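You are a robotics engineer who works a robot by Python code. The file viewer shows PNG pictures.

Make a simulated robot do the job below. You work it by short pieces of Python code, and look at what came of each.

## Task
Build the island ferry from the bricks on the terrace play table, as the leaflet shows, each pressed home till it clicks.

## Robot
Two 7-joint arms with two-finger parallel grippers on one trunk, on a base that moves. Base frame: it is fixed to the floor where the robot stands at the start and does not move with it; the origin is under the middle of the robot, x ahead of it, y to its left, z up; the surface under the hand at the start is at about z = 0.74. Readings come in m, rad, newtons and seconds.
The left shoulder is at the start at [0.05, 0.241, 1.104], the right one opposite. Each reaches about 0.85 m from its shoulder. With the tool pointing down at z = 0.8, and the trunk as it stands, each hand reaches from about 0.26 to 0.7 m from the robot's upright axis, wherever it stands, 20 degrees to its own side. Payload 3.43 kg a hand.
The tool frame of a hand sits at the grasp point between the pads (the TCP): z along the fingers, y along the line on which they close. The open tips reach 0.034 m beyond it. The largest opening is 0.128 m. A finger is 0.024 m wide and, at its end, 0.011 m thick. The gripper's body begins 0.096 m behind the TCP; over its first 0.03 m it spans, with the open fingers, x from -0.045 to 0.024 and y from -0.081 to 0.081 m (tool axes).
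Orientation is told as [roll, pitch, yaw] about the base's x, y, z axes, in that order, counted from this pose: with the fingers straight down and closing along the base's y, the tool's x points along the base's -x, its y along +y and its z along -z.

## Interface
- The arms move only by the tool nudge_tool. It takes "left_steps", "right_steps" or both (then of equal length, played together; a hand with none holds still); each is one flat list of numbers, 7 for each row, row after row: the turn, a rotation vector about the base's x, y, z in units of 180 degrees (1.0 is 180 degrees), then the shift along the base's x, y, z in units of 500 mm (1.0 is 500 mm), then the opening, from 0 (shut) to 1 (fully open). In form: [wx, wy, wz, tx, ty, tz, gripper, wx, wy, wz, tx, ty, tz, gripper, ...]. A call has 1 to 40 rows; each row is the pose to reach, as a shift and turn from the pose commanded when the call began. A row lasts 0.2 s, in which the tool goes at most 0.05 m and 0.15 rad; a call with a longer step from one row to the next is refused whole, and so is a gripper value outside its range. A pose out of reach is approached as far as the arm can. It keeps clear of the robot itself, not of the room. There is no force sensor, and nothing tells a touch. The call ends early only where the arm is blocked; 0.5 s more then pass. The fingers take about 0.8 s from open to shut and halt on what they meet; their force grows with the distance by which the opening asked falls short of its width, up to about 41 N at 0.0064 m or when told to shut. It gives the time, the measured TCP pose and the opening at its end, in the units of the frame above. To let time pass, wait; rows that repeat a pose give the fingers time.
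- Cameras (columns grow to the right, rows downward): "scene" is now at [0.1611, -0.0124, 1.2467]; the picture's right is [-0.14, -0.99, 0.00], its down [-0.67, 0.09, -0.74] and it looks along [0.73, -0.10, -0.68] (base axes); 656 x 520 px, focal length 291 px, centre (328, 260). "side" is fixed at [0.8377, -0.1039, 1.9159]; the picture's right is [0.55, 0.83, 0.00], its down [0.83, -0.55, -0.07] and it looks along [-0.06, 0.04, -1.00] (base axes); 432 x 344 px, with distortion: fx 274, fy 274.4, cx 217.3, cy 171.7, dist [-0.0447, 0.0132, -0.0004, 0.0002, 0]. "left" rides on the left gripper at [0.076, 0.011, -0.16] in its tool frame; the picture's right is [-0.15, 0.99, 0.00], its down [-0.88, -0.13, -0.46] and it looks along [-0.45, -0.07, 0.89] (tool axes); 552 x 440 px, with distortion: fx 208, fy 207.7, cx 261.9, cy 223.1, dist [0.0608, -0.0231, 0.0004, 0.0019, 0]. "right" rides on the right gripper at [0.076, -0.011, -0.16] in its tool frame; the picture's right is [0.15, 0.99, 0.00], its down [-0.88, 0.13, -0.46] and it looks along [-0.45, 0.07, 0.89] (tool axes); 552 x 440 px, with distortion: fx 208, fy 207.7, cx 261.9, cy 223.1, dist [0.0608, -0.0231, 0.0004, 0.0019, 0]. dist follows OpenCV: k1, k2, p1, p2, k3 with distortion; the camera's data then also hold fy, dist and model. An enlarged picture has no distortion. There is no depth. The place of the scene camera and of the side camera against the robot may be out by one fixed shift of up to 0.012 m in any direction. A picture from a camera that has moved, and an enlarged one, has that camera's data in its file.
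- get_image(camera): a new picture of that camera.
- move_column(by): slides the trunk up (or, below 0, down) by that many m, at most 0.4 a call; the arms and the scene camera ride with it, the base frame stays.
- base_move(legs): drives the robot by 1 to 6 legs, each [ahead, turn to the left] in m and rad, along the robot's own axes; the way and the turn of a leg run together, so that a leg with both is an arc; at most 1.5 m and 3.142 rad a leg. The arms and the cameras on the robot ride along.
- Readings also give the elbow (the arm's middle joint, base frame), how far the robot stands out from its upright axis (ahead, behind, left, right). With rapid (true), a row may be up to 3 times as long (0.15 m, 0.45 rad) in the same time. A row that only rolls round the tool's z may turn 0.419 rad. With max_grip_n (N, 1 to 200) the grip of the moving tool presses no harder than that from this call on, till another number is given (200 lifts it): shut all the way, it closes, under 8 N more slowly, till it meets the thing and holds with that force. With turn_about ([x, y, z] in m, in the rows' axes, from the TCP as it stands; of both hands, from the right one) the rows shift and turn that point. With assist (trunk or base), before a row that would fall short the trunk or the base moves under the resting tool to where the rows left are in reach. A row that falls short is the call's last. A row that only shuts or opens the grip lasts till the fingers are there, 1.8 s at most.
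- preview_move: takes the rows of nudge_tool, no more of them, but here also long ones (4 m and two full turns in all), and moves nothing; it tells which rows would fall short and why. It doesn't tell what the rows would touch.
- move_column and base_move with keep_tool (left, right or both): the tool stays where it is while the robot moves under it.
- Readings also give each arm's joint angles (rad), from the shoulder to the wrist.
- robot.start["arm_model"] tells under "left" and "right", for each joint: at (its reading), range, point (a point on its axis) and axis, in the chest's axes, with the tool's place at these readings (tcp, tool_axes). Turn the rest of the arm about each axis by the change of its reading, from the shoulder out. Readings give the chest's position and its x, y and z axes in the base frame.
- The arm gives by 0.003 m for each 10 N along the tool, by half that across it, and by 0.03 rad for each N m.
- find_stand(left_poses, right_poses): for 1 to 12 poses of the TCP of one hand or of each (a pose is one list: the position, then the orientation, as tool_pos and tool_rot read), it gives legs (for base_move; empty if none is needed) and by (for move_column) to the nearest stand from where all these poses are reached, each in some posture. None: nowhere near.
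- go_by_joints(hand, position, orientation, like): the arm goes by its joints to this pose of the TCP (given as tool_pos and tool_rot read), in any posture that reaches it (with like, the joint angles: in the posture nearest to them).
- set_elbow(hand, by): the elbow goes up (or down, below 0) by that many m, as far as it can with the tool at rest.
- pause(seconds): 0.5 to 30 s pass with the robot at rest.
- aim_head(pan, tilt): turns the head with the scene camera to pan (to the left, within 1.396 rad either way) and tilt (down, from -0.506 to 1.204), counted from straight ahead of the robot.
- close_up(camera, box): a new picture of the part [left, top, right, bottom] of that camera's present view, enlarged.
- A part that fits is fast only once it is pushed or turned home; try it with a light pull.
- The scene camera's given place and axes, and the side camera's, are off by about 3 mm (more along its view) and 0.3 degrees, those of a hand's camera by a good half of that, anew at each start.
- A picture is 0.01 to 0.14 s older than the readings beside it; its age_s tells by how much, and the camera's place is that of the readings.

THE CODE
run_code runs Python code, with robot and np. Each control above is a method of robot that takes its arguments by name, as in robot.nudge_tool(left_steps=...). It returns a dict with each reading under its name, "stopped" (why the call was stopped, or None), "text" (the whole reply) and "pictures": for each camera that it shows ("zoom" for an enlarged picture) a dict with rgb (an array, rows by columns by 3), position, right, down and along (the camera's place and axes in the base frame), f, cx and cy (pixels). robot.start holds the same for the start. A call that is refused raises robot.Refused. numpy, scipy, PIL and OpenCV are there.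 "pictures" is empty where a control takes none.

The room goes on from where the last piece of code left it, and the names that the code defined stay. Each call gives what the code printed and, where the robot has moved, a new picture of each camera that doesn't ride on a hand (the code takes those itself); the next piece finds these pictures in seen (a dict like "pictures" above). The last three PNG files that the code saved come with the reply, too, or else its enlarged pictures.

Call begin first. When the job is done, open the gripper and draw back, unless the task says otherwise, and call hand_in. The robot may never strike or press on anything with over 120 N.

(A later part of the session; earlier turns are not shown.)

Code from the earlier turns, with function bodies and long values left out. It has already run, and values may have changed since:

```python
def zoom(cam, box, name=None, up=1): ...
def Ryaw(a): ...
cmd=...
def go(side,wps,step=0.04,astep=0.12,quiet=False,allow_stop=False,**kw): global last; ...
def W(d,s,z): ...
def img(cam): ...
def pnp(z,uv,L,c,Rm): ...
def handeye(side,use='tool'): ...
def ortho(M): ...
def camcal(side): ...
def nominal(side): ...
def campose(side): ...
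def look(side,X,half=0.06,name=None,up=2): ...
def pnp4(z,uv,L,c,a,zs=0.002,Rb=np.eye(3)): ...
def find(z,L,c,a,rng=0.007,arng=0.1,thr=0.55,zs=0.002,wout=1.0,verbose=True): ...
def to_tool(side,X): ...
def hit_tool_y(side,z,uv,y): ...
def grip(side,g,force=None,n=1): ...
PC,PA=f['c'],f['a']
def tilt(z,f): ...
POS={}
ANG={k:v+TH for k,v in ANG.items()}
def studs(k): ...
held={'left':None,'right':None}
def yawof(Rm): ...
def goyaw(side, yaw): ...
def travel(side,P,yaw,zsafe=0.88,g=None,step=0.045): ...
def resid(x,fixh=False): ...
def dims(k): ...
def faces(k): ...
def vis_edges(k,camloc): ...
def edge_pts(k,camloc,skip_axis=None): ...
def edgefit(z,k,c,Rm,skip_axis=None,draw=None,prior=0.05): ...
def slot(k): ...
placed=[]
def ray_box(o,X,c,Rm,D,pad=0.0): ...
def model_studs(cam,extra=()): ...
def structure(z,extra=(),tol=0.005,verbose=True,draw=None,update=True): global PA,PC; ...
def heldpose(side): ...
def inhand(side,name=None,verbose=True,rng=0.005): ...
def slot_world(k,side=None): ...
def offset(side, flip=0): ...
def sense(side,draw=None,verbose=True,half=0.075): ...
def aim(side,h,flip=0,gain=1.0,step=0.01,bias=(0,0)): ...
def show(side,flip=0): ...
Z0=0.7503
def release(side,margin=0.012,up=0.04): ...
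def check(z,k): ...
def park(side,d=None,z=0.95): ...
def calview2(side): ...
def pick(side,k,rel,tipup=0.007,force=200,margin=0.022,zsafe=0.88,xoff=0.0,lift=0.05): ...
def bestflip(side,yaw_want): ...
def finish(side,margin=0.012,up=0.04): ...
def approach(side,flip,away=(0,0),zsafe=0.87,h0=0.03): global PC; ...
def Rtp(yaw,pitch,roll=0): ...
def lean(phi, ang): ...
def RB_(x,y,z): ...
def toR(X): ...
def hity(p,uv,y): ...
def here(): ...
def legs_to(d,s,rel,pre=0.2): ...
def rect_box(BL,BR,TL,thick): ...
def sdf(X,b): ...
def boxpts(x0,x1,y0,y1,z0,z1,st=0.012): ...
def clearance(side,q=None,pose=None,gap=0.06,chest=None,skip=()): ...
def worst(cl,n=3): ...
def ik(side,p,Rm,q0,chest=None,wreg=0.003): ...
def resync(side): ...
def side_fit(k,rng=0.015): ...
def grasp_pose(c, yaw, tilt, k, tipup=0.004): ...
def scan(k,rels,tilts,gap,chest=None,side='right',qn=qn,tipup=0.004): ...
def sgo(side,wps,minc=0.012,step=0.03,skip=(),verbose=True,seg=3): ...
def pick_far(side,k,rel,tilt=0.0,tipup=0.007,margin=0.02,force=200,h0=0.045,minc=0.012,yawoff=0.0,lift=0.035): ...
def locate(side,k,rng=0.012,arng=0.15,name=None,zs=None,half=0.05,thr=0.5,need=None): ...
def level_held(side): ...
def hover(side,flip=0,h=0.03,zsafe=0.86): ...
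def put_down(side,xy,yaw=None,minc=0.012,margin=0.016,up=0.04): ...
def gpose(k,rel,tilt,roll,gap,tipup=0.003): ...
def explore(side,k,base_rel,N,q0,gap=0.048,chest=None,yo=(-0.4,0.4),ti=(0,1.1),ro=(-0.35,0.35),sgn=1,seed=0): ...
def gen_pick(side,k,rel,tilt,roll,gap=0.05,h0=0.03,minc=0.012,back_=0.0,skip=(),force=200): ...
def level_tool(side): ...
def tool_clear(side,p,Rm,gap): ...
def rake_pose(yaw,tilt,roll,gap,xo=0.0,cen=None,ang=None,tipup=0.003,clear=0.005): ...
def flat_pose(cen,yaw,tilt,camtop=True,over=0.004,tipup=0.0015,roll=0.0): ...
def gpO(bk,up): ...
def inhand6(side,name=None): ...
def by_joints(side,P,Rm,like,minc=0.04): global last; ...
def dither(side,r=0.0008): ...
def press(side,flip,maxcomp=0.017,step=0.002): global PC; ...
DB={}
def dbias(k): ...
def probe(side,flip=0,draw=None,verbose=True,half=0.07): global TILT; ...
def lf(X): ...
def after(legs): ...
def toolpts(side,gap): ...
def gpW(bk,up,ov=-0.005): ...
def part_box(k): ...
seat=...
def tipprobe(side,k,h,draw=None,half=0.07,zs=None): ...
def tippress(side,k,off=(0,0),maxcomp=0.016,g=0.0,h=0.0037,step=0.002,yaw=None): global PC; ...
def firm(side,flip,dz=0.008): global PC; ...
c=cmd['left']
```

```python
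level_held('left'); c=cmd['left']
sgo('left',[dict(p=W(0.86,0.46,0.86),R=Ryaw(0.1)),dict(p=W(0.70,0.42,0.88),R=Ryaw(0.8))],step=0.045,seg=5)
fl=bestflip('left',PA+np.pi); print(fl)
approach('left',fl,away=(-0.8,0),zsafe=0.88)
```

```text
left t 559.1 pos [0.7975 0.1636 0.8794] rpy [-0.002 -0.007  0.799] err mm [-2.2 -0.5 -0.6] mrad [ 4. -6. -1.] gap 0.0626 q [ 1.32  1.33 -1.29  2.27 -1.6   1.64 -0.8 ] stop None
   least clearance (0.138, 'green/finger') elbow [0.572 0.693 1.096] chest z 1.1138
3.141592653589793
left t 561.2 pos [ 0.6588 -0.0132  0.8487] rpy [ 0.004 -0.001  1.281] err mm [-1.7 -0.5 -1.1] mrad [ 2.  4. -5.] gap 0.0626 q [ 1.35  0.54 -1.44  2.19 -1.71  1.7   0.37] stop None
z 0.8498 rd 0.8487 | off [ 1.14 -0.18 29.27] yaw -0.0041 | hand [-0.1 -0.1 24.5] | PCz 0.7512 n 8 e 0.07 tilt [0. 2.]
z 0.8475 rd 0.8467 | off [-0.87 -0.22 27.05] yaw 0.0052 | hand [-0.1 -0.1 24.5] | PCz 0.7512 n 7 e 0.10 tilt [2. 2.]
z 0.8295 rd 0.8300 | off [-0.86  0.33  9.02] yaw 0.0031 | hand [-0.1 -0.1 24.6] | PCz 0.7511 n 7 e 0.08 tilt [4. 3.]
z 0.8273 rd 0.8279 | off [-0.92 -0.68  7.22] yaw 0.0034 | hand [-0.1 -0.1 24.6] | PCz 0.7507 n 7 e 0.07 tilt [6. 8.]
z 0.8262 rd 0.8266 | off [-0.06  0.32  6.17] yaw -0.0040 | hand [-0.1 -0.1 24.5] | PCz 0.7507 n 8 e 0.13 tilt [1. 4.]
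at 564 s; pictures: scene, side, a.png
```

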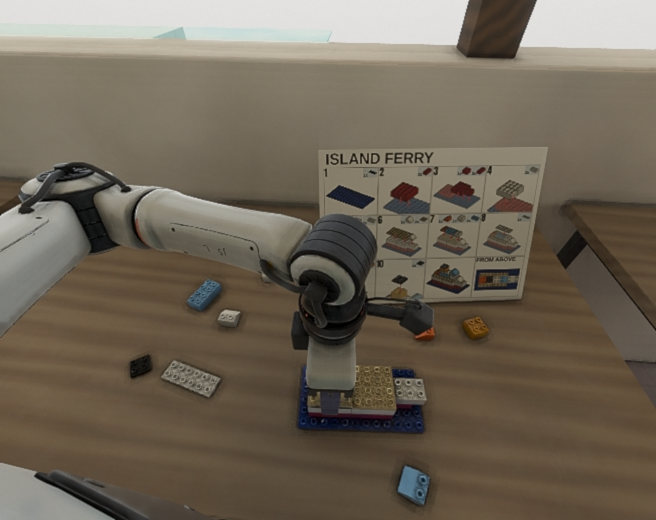

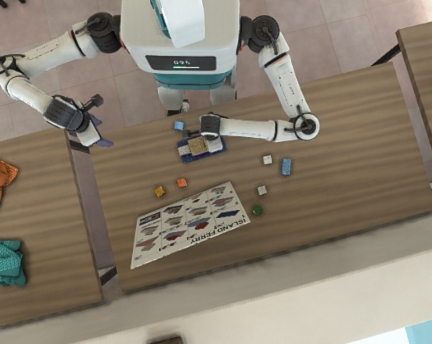

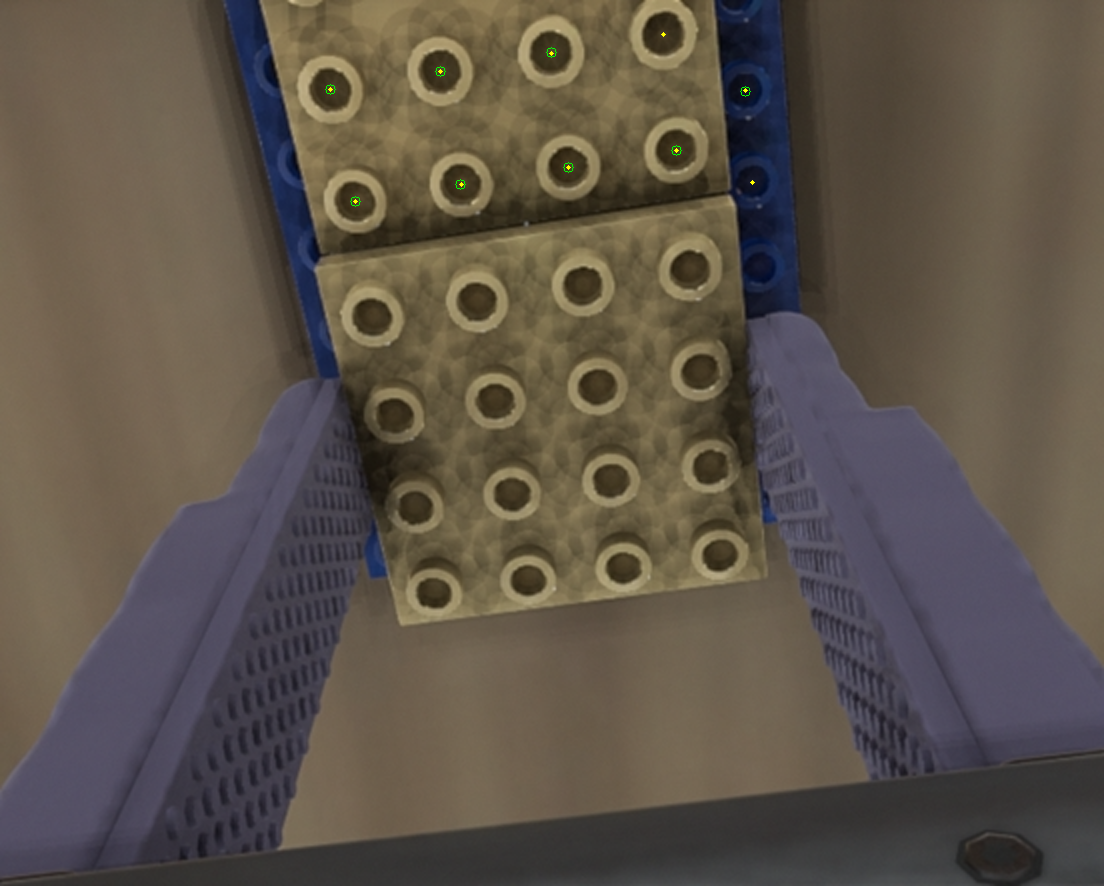

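```python
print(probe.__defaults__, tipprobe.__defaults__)
probe.__defaults__=(0,None,True,0.10); tipprobe.__defaults__=(None,0.10,None)
d,da,_=probe('left',fl)
ck=press('left',fl,maxcomp=0.005)
```

```text
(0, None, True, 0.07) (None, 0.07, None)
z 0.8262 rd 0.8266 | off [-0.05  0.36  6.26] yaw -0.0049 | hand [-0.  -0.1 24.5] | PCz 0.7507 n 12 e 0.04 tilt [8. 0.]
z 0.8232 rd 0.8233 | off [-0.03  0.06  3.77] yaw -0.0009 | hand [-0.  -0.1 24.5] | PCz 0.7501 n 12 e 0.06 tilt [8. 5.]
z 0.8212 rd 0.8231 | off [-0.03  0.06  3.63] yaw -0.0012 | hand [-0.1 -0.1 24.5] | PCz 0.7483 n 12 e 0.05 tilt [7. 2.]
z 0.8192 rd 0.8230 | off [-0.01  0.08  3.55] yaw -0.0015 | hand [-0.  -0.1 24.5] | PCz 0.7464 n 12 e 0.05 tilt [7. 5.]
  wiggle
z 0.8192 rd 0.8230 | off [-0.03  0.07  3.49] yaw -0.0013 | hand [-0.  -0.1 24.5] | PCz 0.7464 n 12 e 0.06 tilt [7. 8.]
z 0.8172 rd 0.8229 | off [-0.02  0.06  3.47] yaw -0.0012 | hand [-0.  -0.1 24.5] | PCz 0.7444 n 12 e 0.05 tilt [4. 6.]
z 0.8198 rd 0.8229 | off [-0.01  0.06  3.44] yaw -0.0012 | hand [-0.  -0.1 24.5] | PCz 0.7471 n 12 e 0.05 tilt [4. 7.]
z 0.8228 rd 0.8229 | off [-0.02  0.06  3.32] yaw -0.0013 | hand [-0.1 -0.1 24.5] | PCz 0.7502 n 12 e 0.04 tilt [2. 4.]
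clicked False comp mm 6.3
at 568 s; pictures: scene, side, a.png
```

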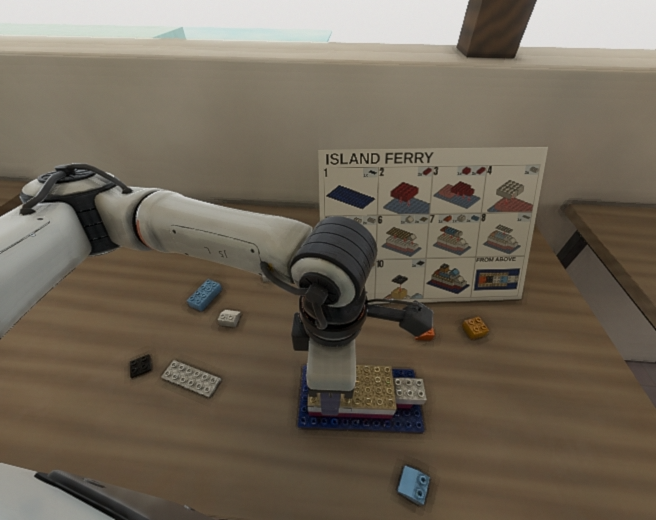

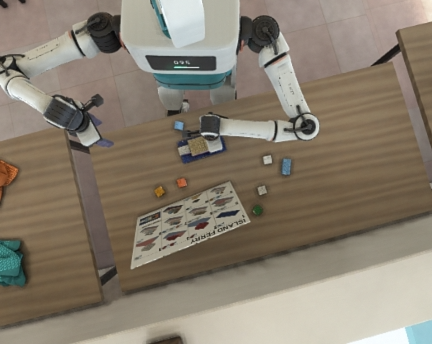

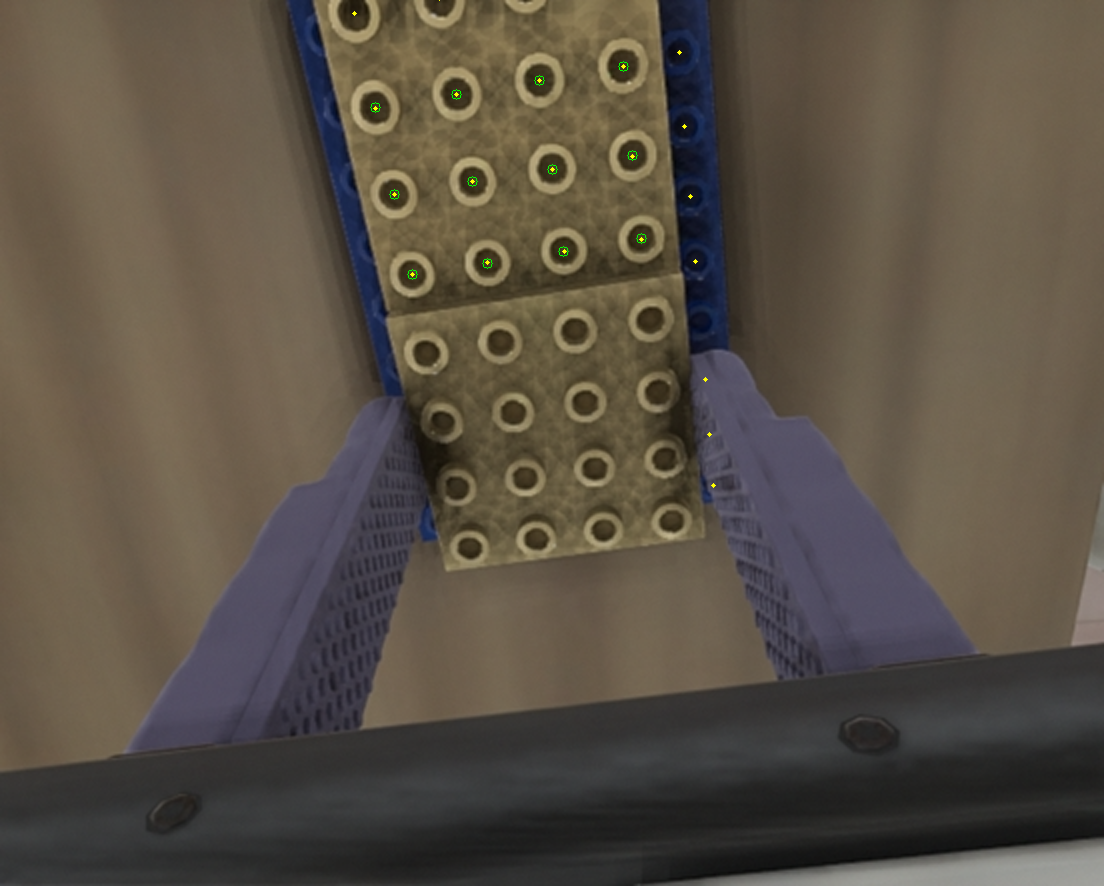

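```python
release('left',0.012,0.02); PC[2]=Z0
seat('left','tan2',half=0.1)
ok=tippress('left','tan2',maxcomp=0.023,h=0.003,step=0.003)
grip('left',0.6); seat('left','tan2',draw='b.png',half=0.1)
```

```text
struct shift mm [-0.86 -0.08  1.09] da -0.0006 n 13 / 13 / 43 e 0.05
check tan2 [-0.12  0.01  3.09] yaw 0.0 n 16
z 0.8419 rd 0.8421 PCz 0.7514 n 12 | tip over seat 11.0 | part [-0.03  0.05  3.15] n 9
z 0.8344 rd 0.8337 PCz 0.7509 n 14 | tip over seat 4.0 | part [ 0.06 -0.05  3.69] n 8
z 0.8314 rd 0.8322 PCz 0.7490 n 13 | tip over seat 2.9 | part [ 0.05 -0.02  3.53] n 8
z 0.8284 rd 0.8322 PCz 0.7460 n 13 | tip over seat 2.8 | part [ 0.01 -0.    3.48] n 8
z 0.8254 rd 0.8321 PCz 0.7433 n 14 | tip over seat 2.6 | part [ 0.05 -0.    3.25] n 8
z 0.8224 rd 0.8320 PCz 0.7404 n 14 | tip over seat 2.4 | part [0.1  0.03 3.25] n 8
z 0.8194 rd 0.8318 PCz 0.7375 n 13 | tip over seat 2.4 | part [ 0.12 -0.    3.3 ] n 8
z 0.8164 rd 0.8328 PCz 0.7347 n 13 | tip over seat 2.2 | part [ 0.11 -0.02  3.05] n 8
z 0.8134 rd 0.8299 PCz 0.7345 n 13 | tip over seat -0.6 | part [0.08 0.07 0.24] n 8
comp 16.4 ok True
  struct shift mm [ 0.1  -0.28 -0.76] da 0.0007 n 14 / 14 / 43 e 0.09
check tan2 [-0.05  0.08 -0.13] yaw -0.001 n 16
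at 578 s; pictures: scene, side, a.png, b.png
```

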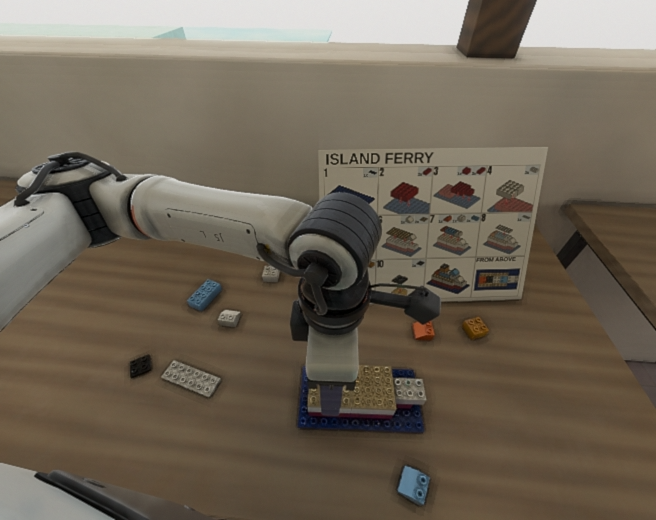

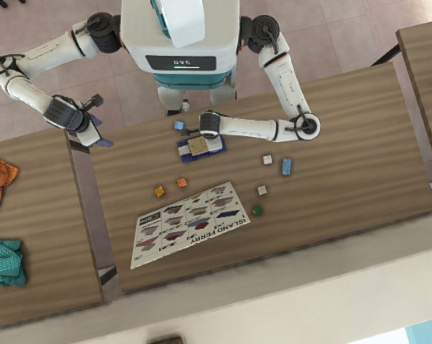

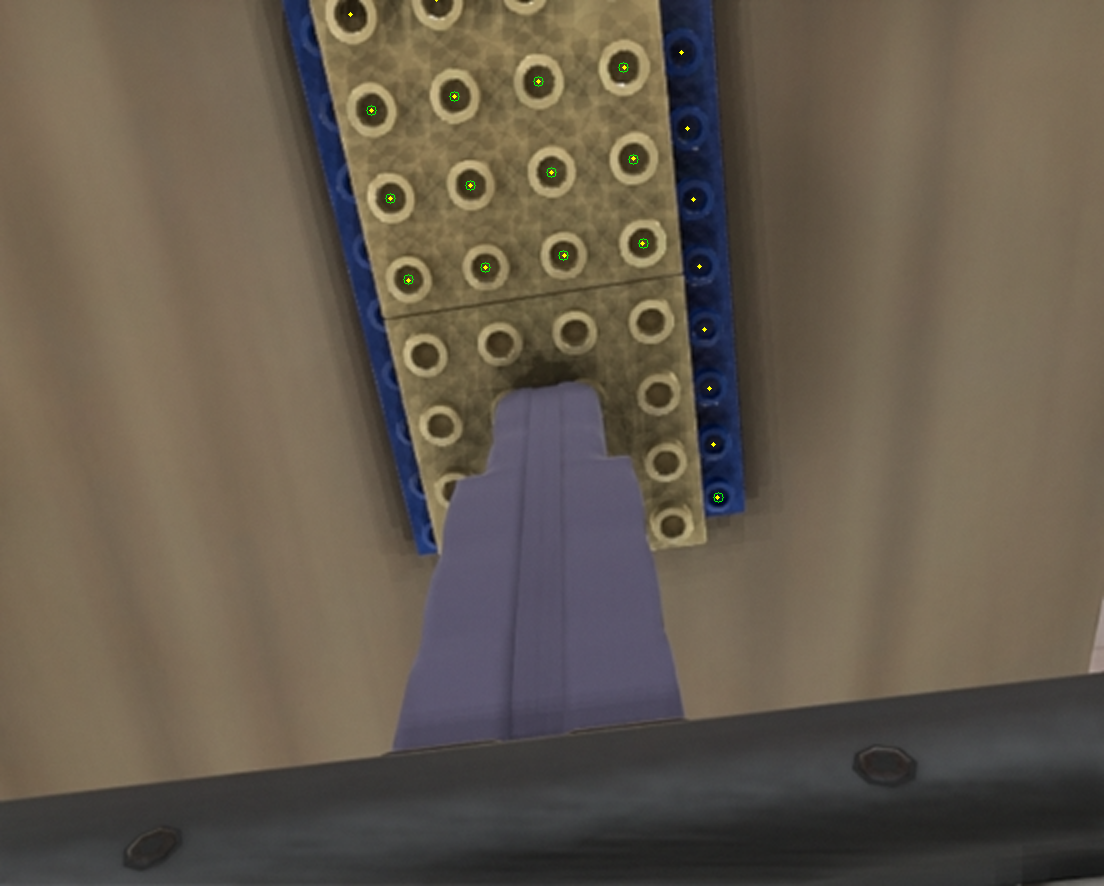

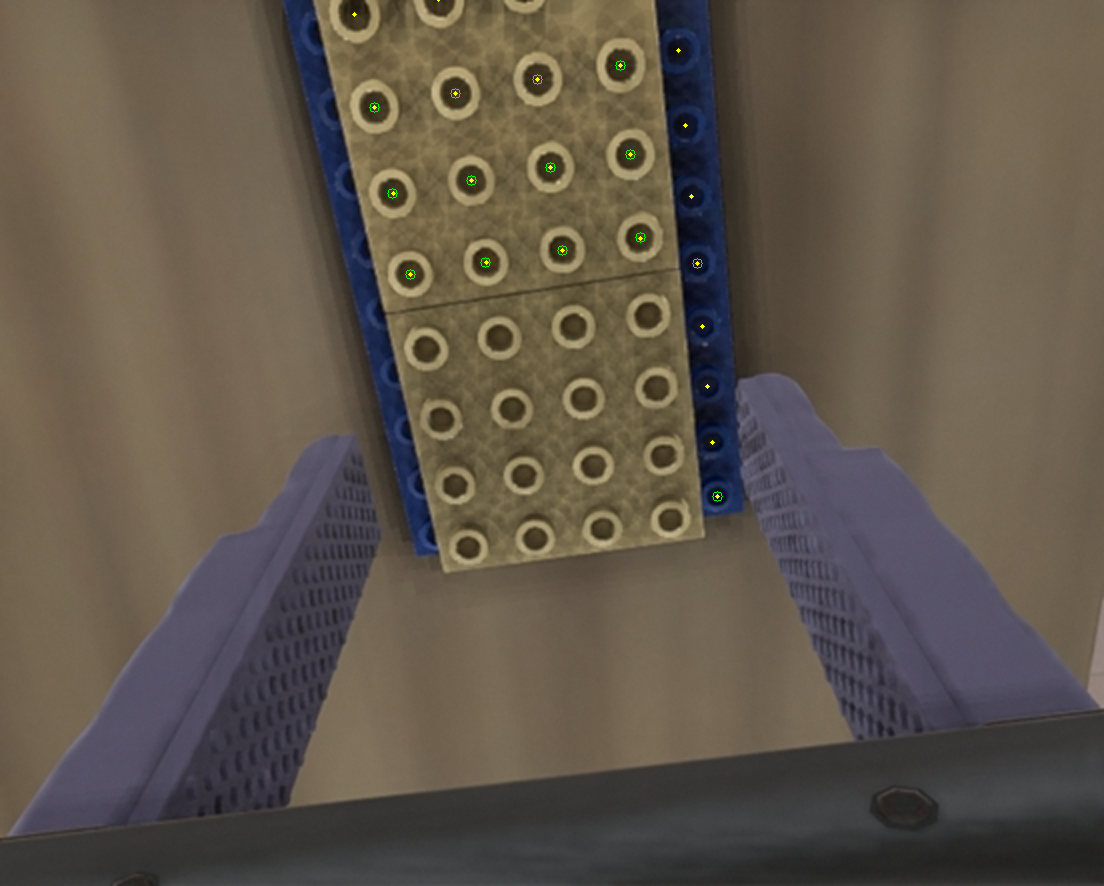

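```python
placed.append('tan2'); PC[2]=Z0
c=cmd['left']; yw=ANG['wslope']+np.pi
sgo('left',[dict(p=[c['p'][0],c['p'][1],0.88]),dict(p=W(0.70,0.42,0.88),R=Ryaw(2.0)),dict(p=POS['wslope']+[0,0,0.08],R=Ryaw(yw),g=0.42)],step=0.045,seg=5)
print(studs('wslope'))
z,f=locate('left','wslope',name='a.png',half=0.06)
zoom('scene',[375,212,525,305],'b.png',2)
zoom('scene',[315,255,465,305],'c.png',2)
```

```text
left t 582.0 pos [0.8504 0.1472 0.8431] rpy [ 0.004 -0.002  2.745] err mm [-1.2 -0.2 -0.4] mrad [-3.  3. -0.] gap 0.0536 q [ 1.29  1.24 -1.34  2.05 -1.66  1.58  1.01] stop None
   least clearance (0.143, 'leaflet/cam') elbow [0.595 0.677 1.074] chest z 1.1056
[[-0.008 -0.008  0.   ]
 [-0.008  0.008  0.   ]]
  found [0.8526 0.144  0.7638] ds [0.7566 0.4185] a -0.3955 n 2 / 2 rms px 0.03 minsc 0.83
at 582 s; pictures: scene, side, a.png, b.png, c.png
```

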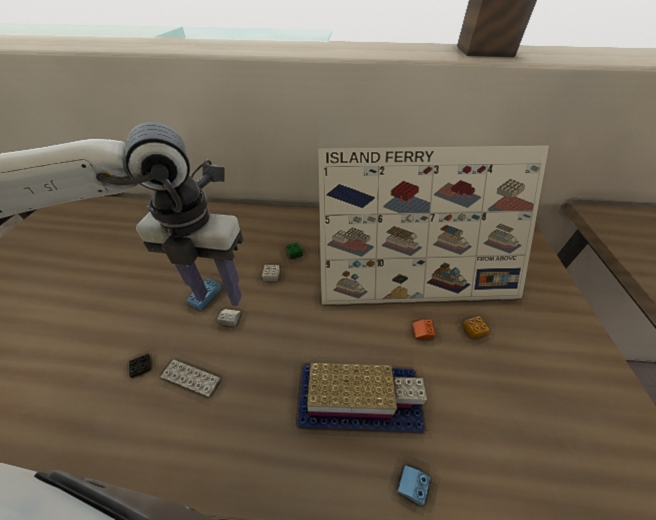

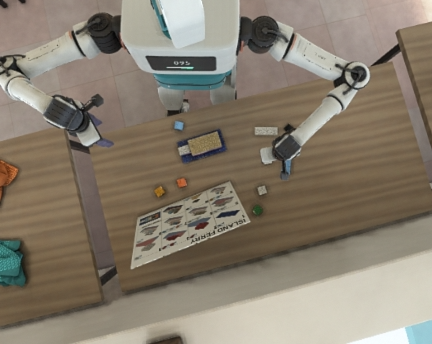

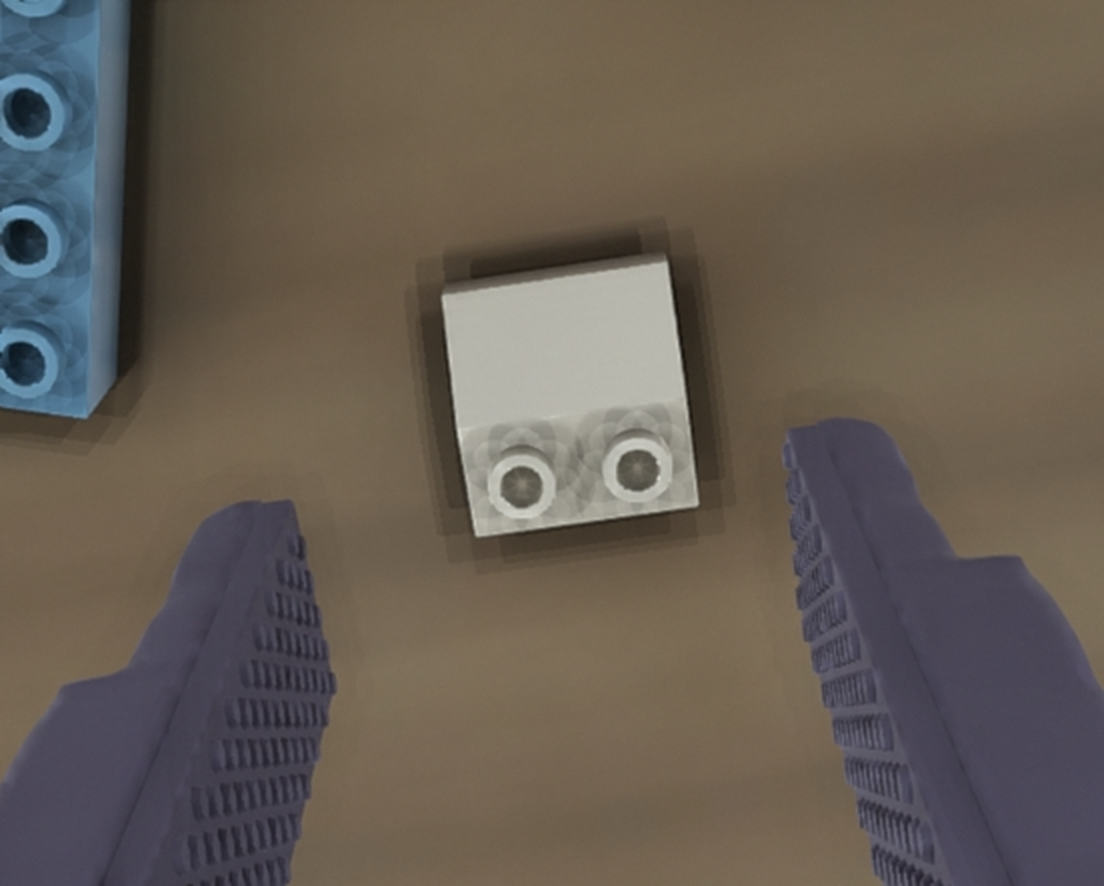

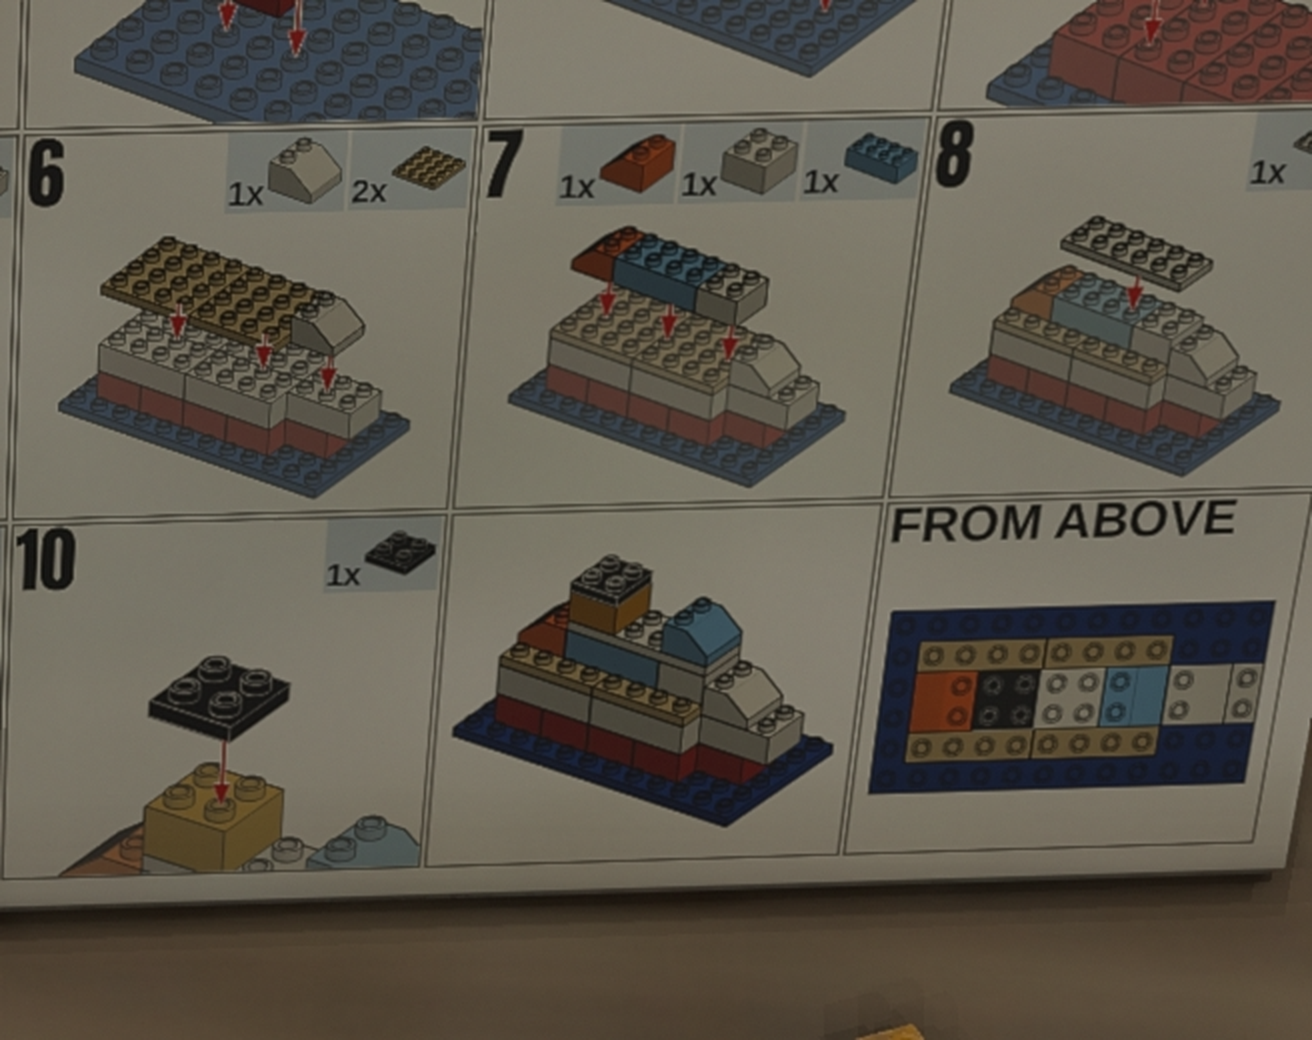

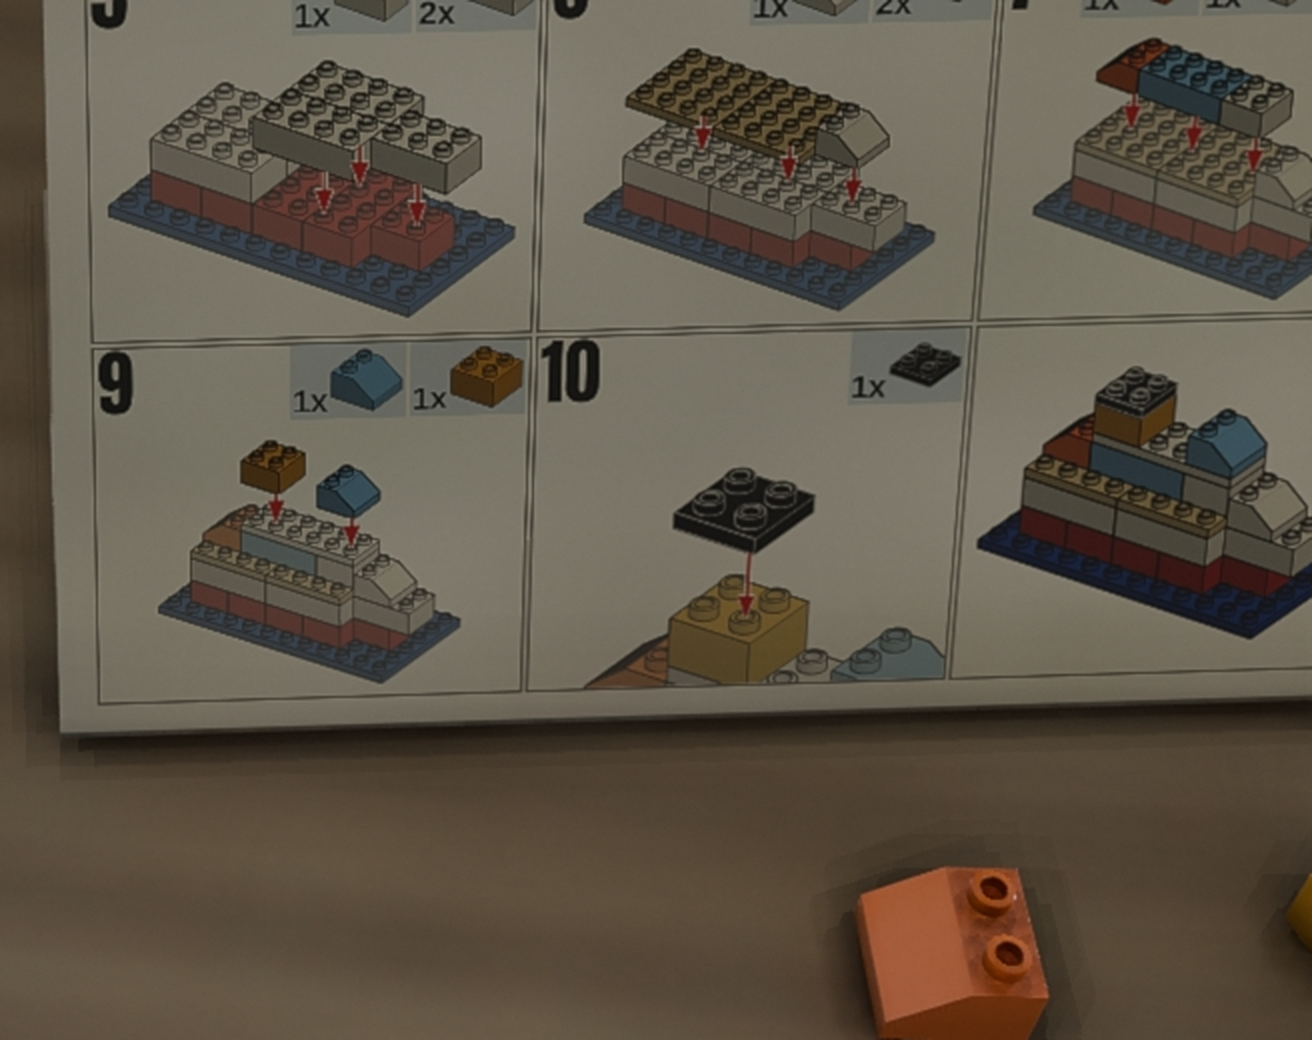

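```python
pick('left','wslope',np.pi,tipup=0.003,margin=0.02,zsafe=0.82,lift=0.05)
```

```text
left t 582.8 pos [0.8522 0.1443 0.8283] rpy [ 0.004 -0.004  2.747] err mm [-0.4  0.3 -0.2] mrad [-2.  5.  1.] gap 0.0515 q [ 1.26  1.22 -1.35  2.03 -1.69  1.55  1.01] stop None
  found [0.8526 0.1434 0.7635] ds [0.7568 0.418 ] a -0.3948 n 2 / 2 rms px 0.0 minsc 0.82
  found [0.853  0.1439 0.7632] ds [0.757  0.4186] a -0.395 n 2 / 2 rms px 0.02 minsc 0.73
  found [0.8519 0.1433 0.7637] ds [0.7561 0.4177] a -0.397 n 2 / 2 rms px 0.04 minsc 0.75
  found [0.851  0.1428 0.7631] ds [0.7555 0.4169] a -0.3972 n 2 / 2 rms px 0.04 minsc 0.75
  found [0.8521 0.1433 0.7627] ds [0.7564 0.4178] a -0.3995 n 2 / 2 rms px 0.03 minsc 0.71
  in hand mm [ 1.69 -0.53 11.41] ring [ 0.63 -0.75 13.87] a 3.1383 -3.1411 n 2 tilt(tool x,y) [0.016 0.002] fit 0.3 0.64
gap 0.0307
left t 588.0 pos [0.8519 0.1425 0.8261] rpy [ 0.002 -0.004  2.737] err mm [-0.1 -0.7 -0.7] mrad [-0.  4. -5.] gap 0.0307 q [ 1.24  1.22 -1.33  2.03 -1.7   1.56  1.01] stop None
  in hand mm [-0.05 -0.13 12.49] ring [ 0.08 -0.12 13.27] a -3.1353 -3.136 n 2 tilt(tool x,y) [-0.019 -0.002] fit 0.29 0.58
at 588 s; pictures: scene, side, c.png
```

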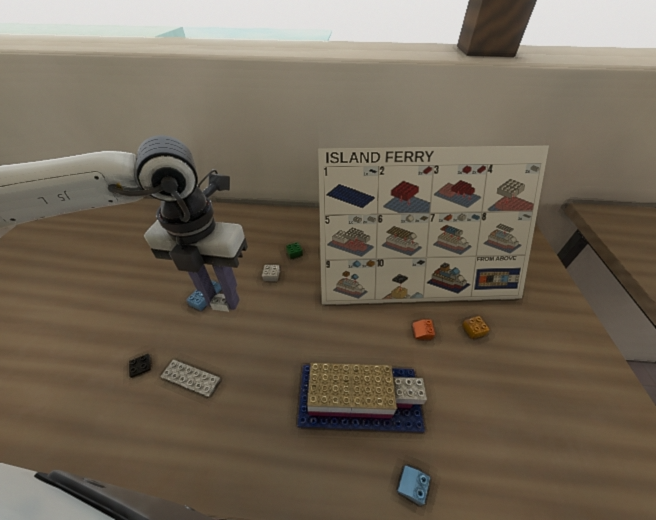

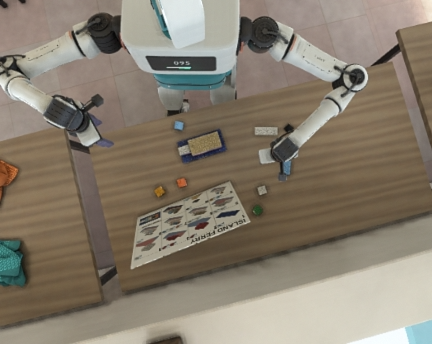

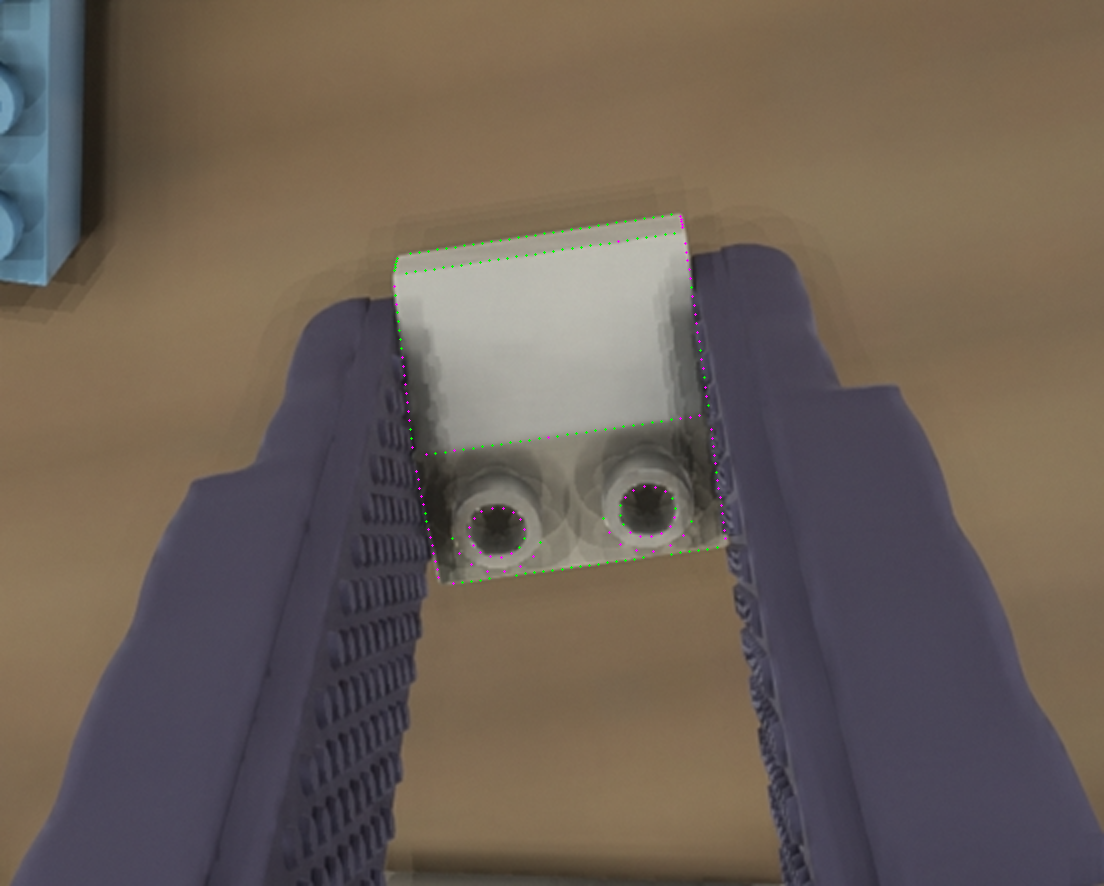

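```python
h=held['left']; h['c']=np.array([0.0001,-0.0001,0.0133]); level_held('left'); DB['wslope']=0.0
probe.__defaults__=(0,None,True,0.08)
c=cmd['left']
sgo('left',[dict(p=[c['p'][0],c['p'][1],0.86]),dict(p=W(0.68,0.34,0.89),R=Ryaw(2.0))],step=0.045,seg=5)
fl=0
approach('left',fl,away=(0.9,0),zsafe=0.885)
```

```text
left t 590.6 pos [0.7535 0.0961 0.8896] rpy [0.002 0.001 2.001] err mm [-0.8  0.8 -0.4] mrad [-2.  1.  1.] gap 0.0307 q [ 1.38  1.05 -1.28  2.28 -1.57  1.72  0.69] stop None
   least clearance (0.149, 'leaflet/cam') elbow [0.638 0.635 1.076] chest z 1.1077
left t 592.5 pos [ 0.6279 -0.118   0.8514] rpy [ 0.006 -0.004  1.279] err mm [-1.4  1.1  0.2] mrad [ 6.  5. -3.] gap 0.0307 q [ 1.4   0.19 -1.47  1.83 -1.72  1.68  0.36] stop None
z 0.8512 rd 0.8514 | off [-0.72 -0.58 29.98] yaw -0.0010 | hand [ 0.1 -0.2 13.3] | PCz 0.7503 n 19 e 0.12 tilt [ 3. -1.]
z 0.8482 rd 0.8473 | off [ 1.38 -0.88 26.72] yaw -0.0005 | hand [ 0.1 -0.2 13.3] | PCz 0.7506 n 23 e 0.12 tilt [ 3. -2.]
z 0.8475 rd 0.8462 | off [ 1.43  0.06 25.69] yaw -0.0005 | hand [ 0.1 -0.2 13.3] | PCz 0.7509 n 23 e 0.17 tilt [ 4. -1.]
z 0.8308 rd 0.8317 | off [0.18 0.12 8.97] yaw -0.0001 | hand [ 0.  -0.2 13.3] | PCz 0.7509 n 17 e 0.11 tilt [3. 0.]
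z 0.8286 rd 0.8272 | off [0.35 0.25 7.04] yaw -0.0003 | hand [ 0.1 -0.1 13.3] | PCz 0.7507 n 17 e 0.12 tilt [2. 0.]
at 595 s; pictures: scene, side, a.png
```

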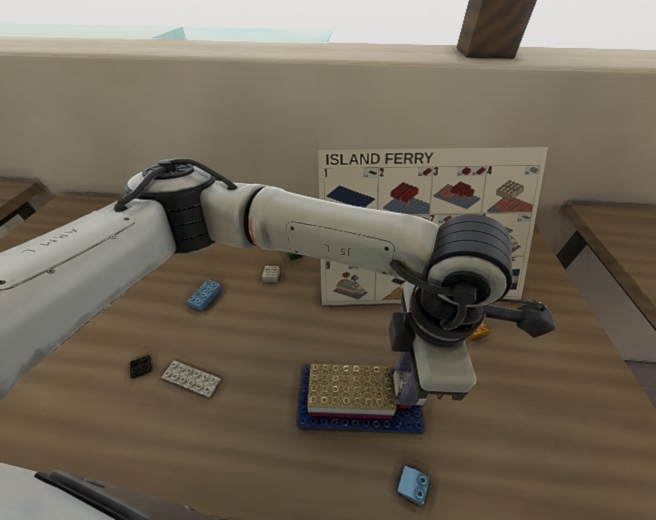

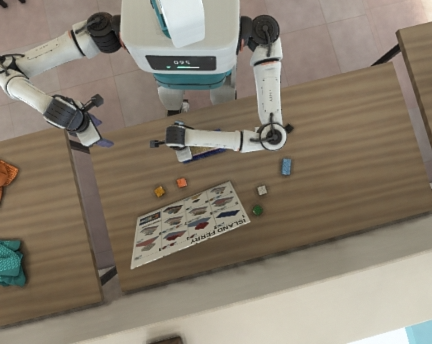

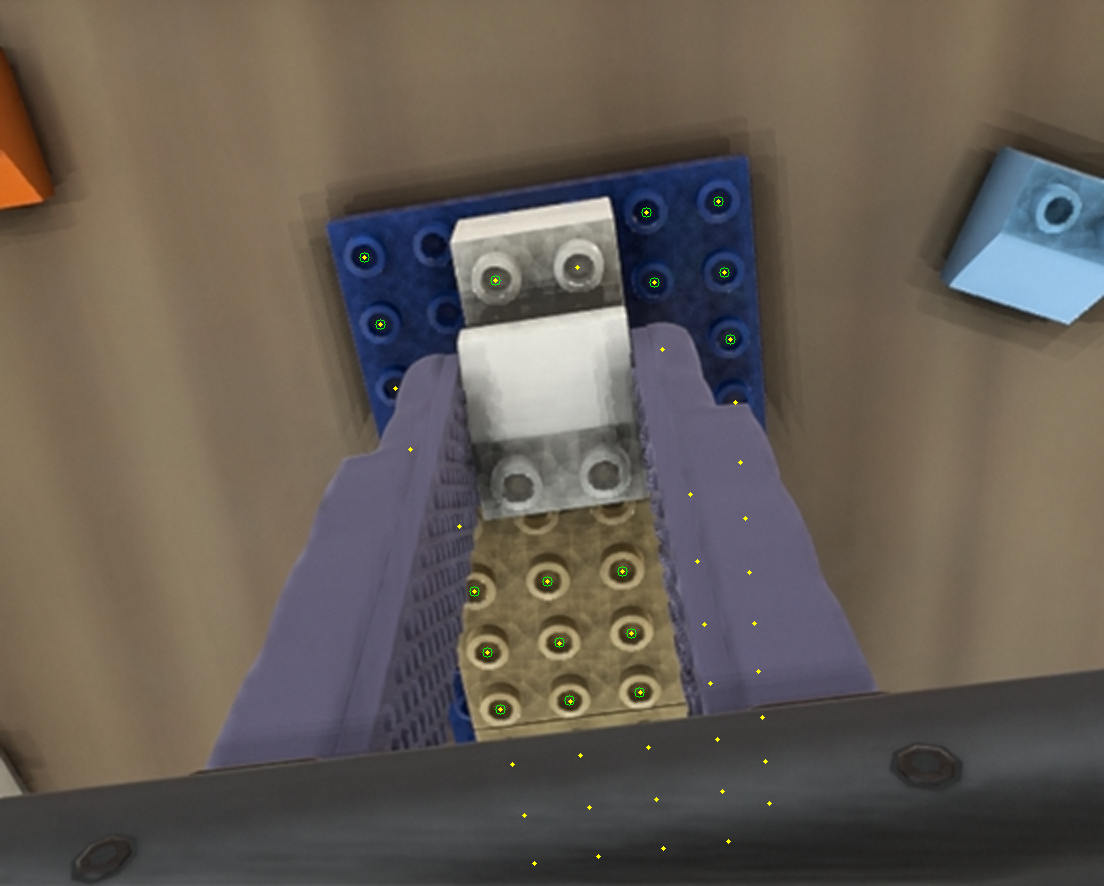

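```python
ck=press('left',fl,maxcomp=0.009)
```

```text
z 0.8248 rd 0.8243 | off [0.32 1.19 3.78] yaw -0.0003 | hand [ 0.1 -0.1 13.3] | PCz 0.7501 n 17 e 0.15 tilt [4. 1.]
  off centre: correcting
z 0.8251 rd 0.8242 | off [0.41 0.92 3.68] yaw -0.0002 | hand [ 0.1 -0.1 13.4] | PCz 0.7504 n 16 e 0.13 tilt [4. 1.]
  off centre: correcting
z 0.8251 rd 0.8248 | off [-0.76  0.12  2.81] yaw 0.0020 | hand [ 0.1 -0.2 13.4] | PCz 0.7513 n 17 e 0.10 tilt [2. 1.]
  off centre: correcting
z 0.8251 rd 0.8251 | off [0.09 0.02 3.58] yaw 0.0010 | hand [ 0.1 -0.1 13.4] | PCz 0.7505 n 16 e 0.11 tilt [3. 1.]
z 0.8231 rd 0.8247 | off [0.27 0.06 3.15] yaw 0.0014 | hand [ 0.1 -0.1 13.4] | PCz 0.7490 n 18 e 0.14 tilt [3. 2.]
z 0.8211 rd 0.8246 | off [0.22 0.09 3.12] yaw 0.0016 | hand [ 0.1 -0.1 13.4] | PCz 0.7470 n 18 e 0.12 tilt [ 2. -0.]
  wiggle
z 0.8211 rd 0.8246 | off [0.2 0.1 3.1] yaw 0.0015 | hand [ 0.1 -0.2 13.4] | PCz 0.7470 n 18 e 0.12 tilt [ 1. -1.]
z 0.8191 rd 0.8246 | off [0.21 0.07 3.12] yaw 0.0001 | hand [ 0.1 -0.2 13.4] | PCz 0.7450 n 17 e 0.13 tilt [ 2. -1.]
z 0.8171 rd 0.8246 | off [0.19 0.06 3.09] yaw 0.0002 | hand [ 0.1 -0.1 13.4] | PCz 0.7430 n 17 e 0.13 tilt [ 2. -3.]
  wiggle
z 0.8171 rd 0.8239 | off [0.22 0.08 3.15] yaw -0.0002 | hand [ 0.1 -0.2 13.4] | PCz 0.7429 n 17 e 0.14 tilt [ 1. -4.]
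z 0.8151 rd 0.8239 | off [0.22 0.08 3.14] yaw -0.0002 | hand [ 0.1 -0.2 13.4] | PCz 0.7410 n 17 e 0.15 tilt [ 2. -4.]
z 0.8212 rd 0.8240 | off [0.25 0.08 3.13] yaw -0.0005 | hand [ 0.1 -0.2 13.4] | PCz 0.7471 n 18 e 0.14 tilt [ 2. -3.]
z 0.8242 rd 0.8240 | off [0.35 0.07 3.13] yaw -0.0001 | hand [ 0.1 -0.2 13.4] | PCz 0.7501 n 17 e 0.13 tilt [3. 2.]
clicked False comp mm 9.7
at 603 s; pictures: scene, side, a.png
```

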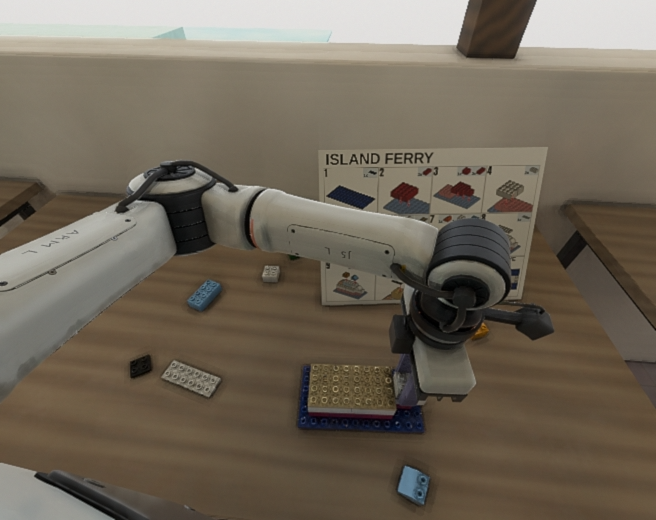

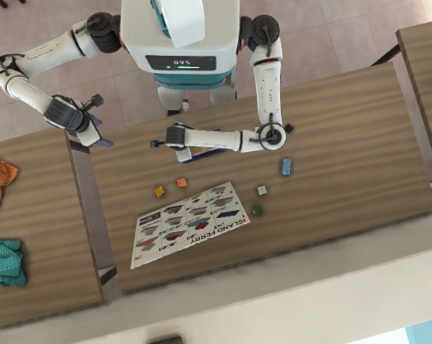

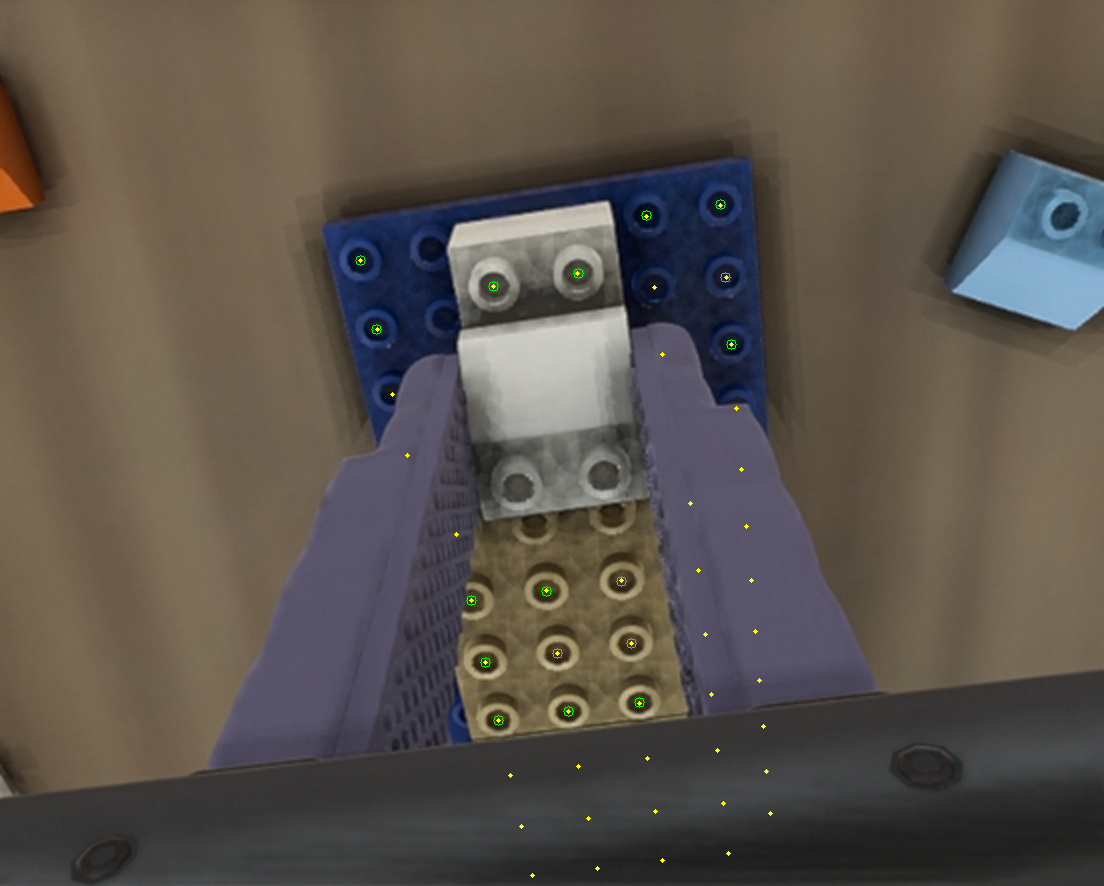

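```python
def push(side,flip,maxcomp=0.016,step=0.002,start=0.004,wig=True):
    global PC
    z0=PC[2]; d,da=offset(side,flip); clicked=False
    go(side,dict(p=cmd[side]['p']-[0,0,start]),step=0.002,quiet=True); PC[2]-=start*0.9
    while True:
        d,da,_=probe(side,flip,draw='a.png'); comp=z0-PC[2]
        if d[2]<0.001: clicked=True; break
        if comp>maxcomp: break
        go(side,dict(p=cmd[side]['p']-[0,0,step]),quiet=True); PC[2]-=step*0.9
    if clicked: go(side,dict(p=cmd[side]['p']-[0,0,0.001]),quiet=True); PC[2]-=0.001
    up=Z0-PC[2]-0.0003
    go(side,dict(p=cmd[side]['p']+[0,0,up]),step=0.005,quiet=True); PC[2]+=up; d,da,_=probe(side,flip)
    print('clicked',clicked,round(comp*1000,1)); return clicked
ck=push('left',fl,0.015,start=0.006)
```

```text
z 0.8182 rd 0.8240 | off [0.3  0.08 3.12] yaw -0.0002 | hand [ 0.1 -0.2 13.4] | PCz 0.7441 n 18 e 0.12 tilt [ 2. -1.]
z 0.8162 rd 0.8239 | off [0.27 0.09 3.11] yaw -0.0002 | hand [ 0.1 -0.2 13.4] | PCz 0.7421 n 18 e 0.12 tilt [ 1. -3.]
z 0.8142 rd 0.8239 | off [0.23 0.1  3.11] yaw -0.0004 | hand [ 0.1 -0.2 13.4] | PCz 0.7401 n 18 e 0.16 tilt [ 1. -5.]
z 0.8122 rd 0.8239 | off [0.22 0.09 3.11] yaw -0.0011 | hand [ 0.1 -0.2 13.4] | PCz 0.7381 n 17 e 0.18 tilt [ 2. -6.]
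z 0.8102 rd 0.8239 | off [0.25 0.09 3.11] yaw -0.0010 | hand [ 0.1 -0.2 13.4] | PCz 0.7361 n 17 e 0.17 tilt [ 1. -6.]
z 0.8082 rd 0.8238 | off [0.23 0.09 3.07] yaw -0.0013 | hand [ 0.1 -0.2 13.4] | PCz 0.7341 n 17 e 0.17 tilt [ 2. -6.]
z 0.8241 rd 0.8239 | off [-0.69  0.02  2.6 ] yaw -0.0017 | hand [ 0.1 -0.1 13.4] | PCz 0.7505 n 17 e 0.12 tilt [3. 1.]
clicked False 15.9
at 607 s; pictures: scene, side, a.png
```

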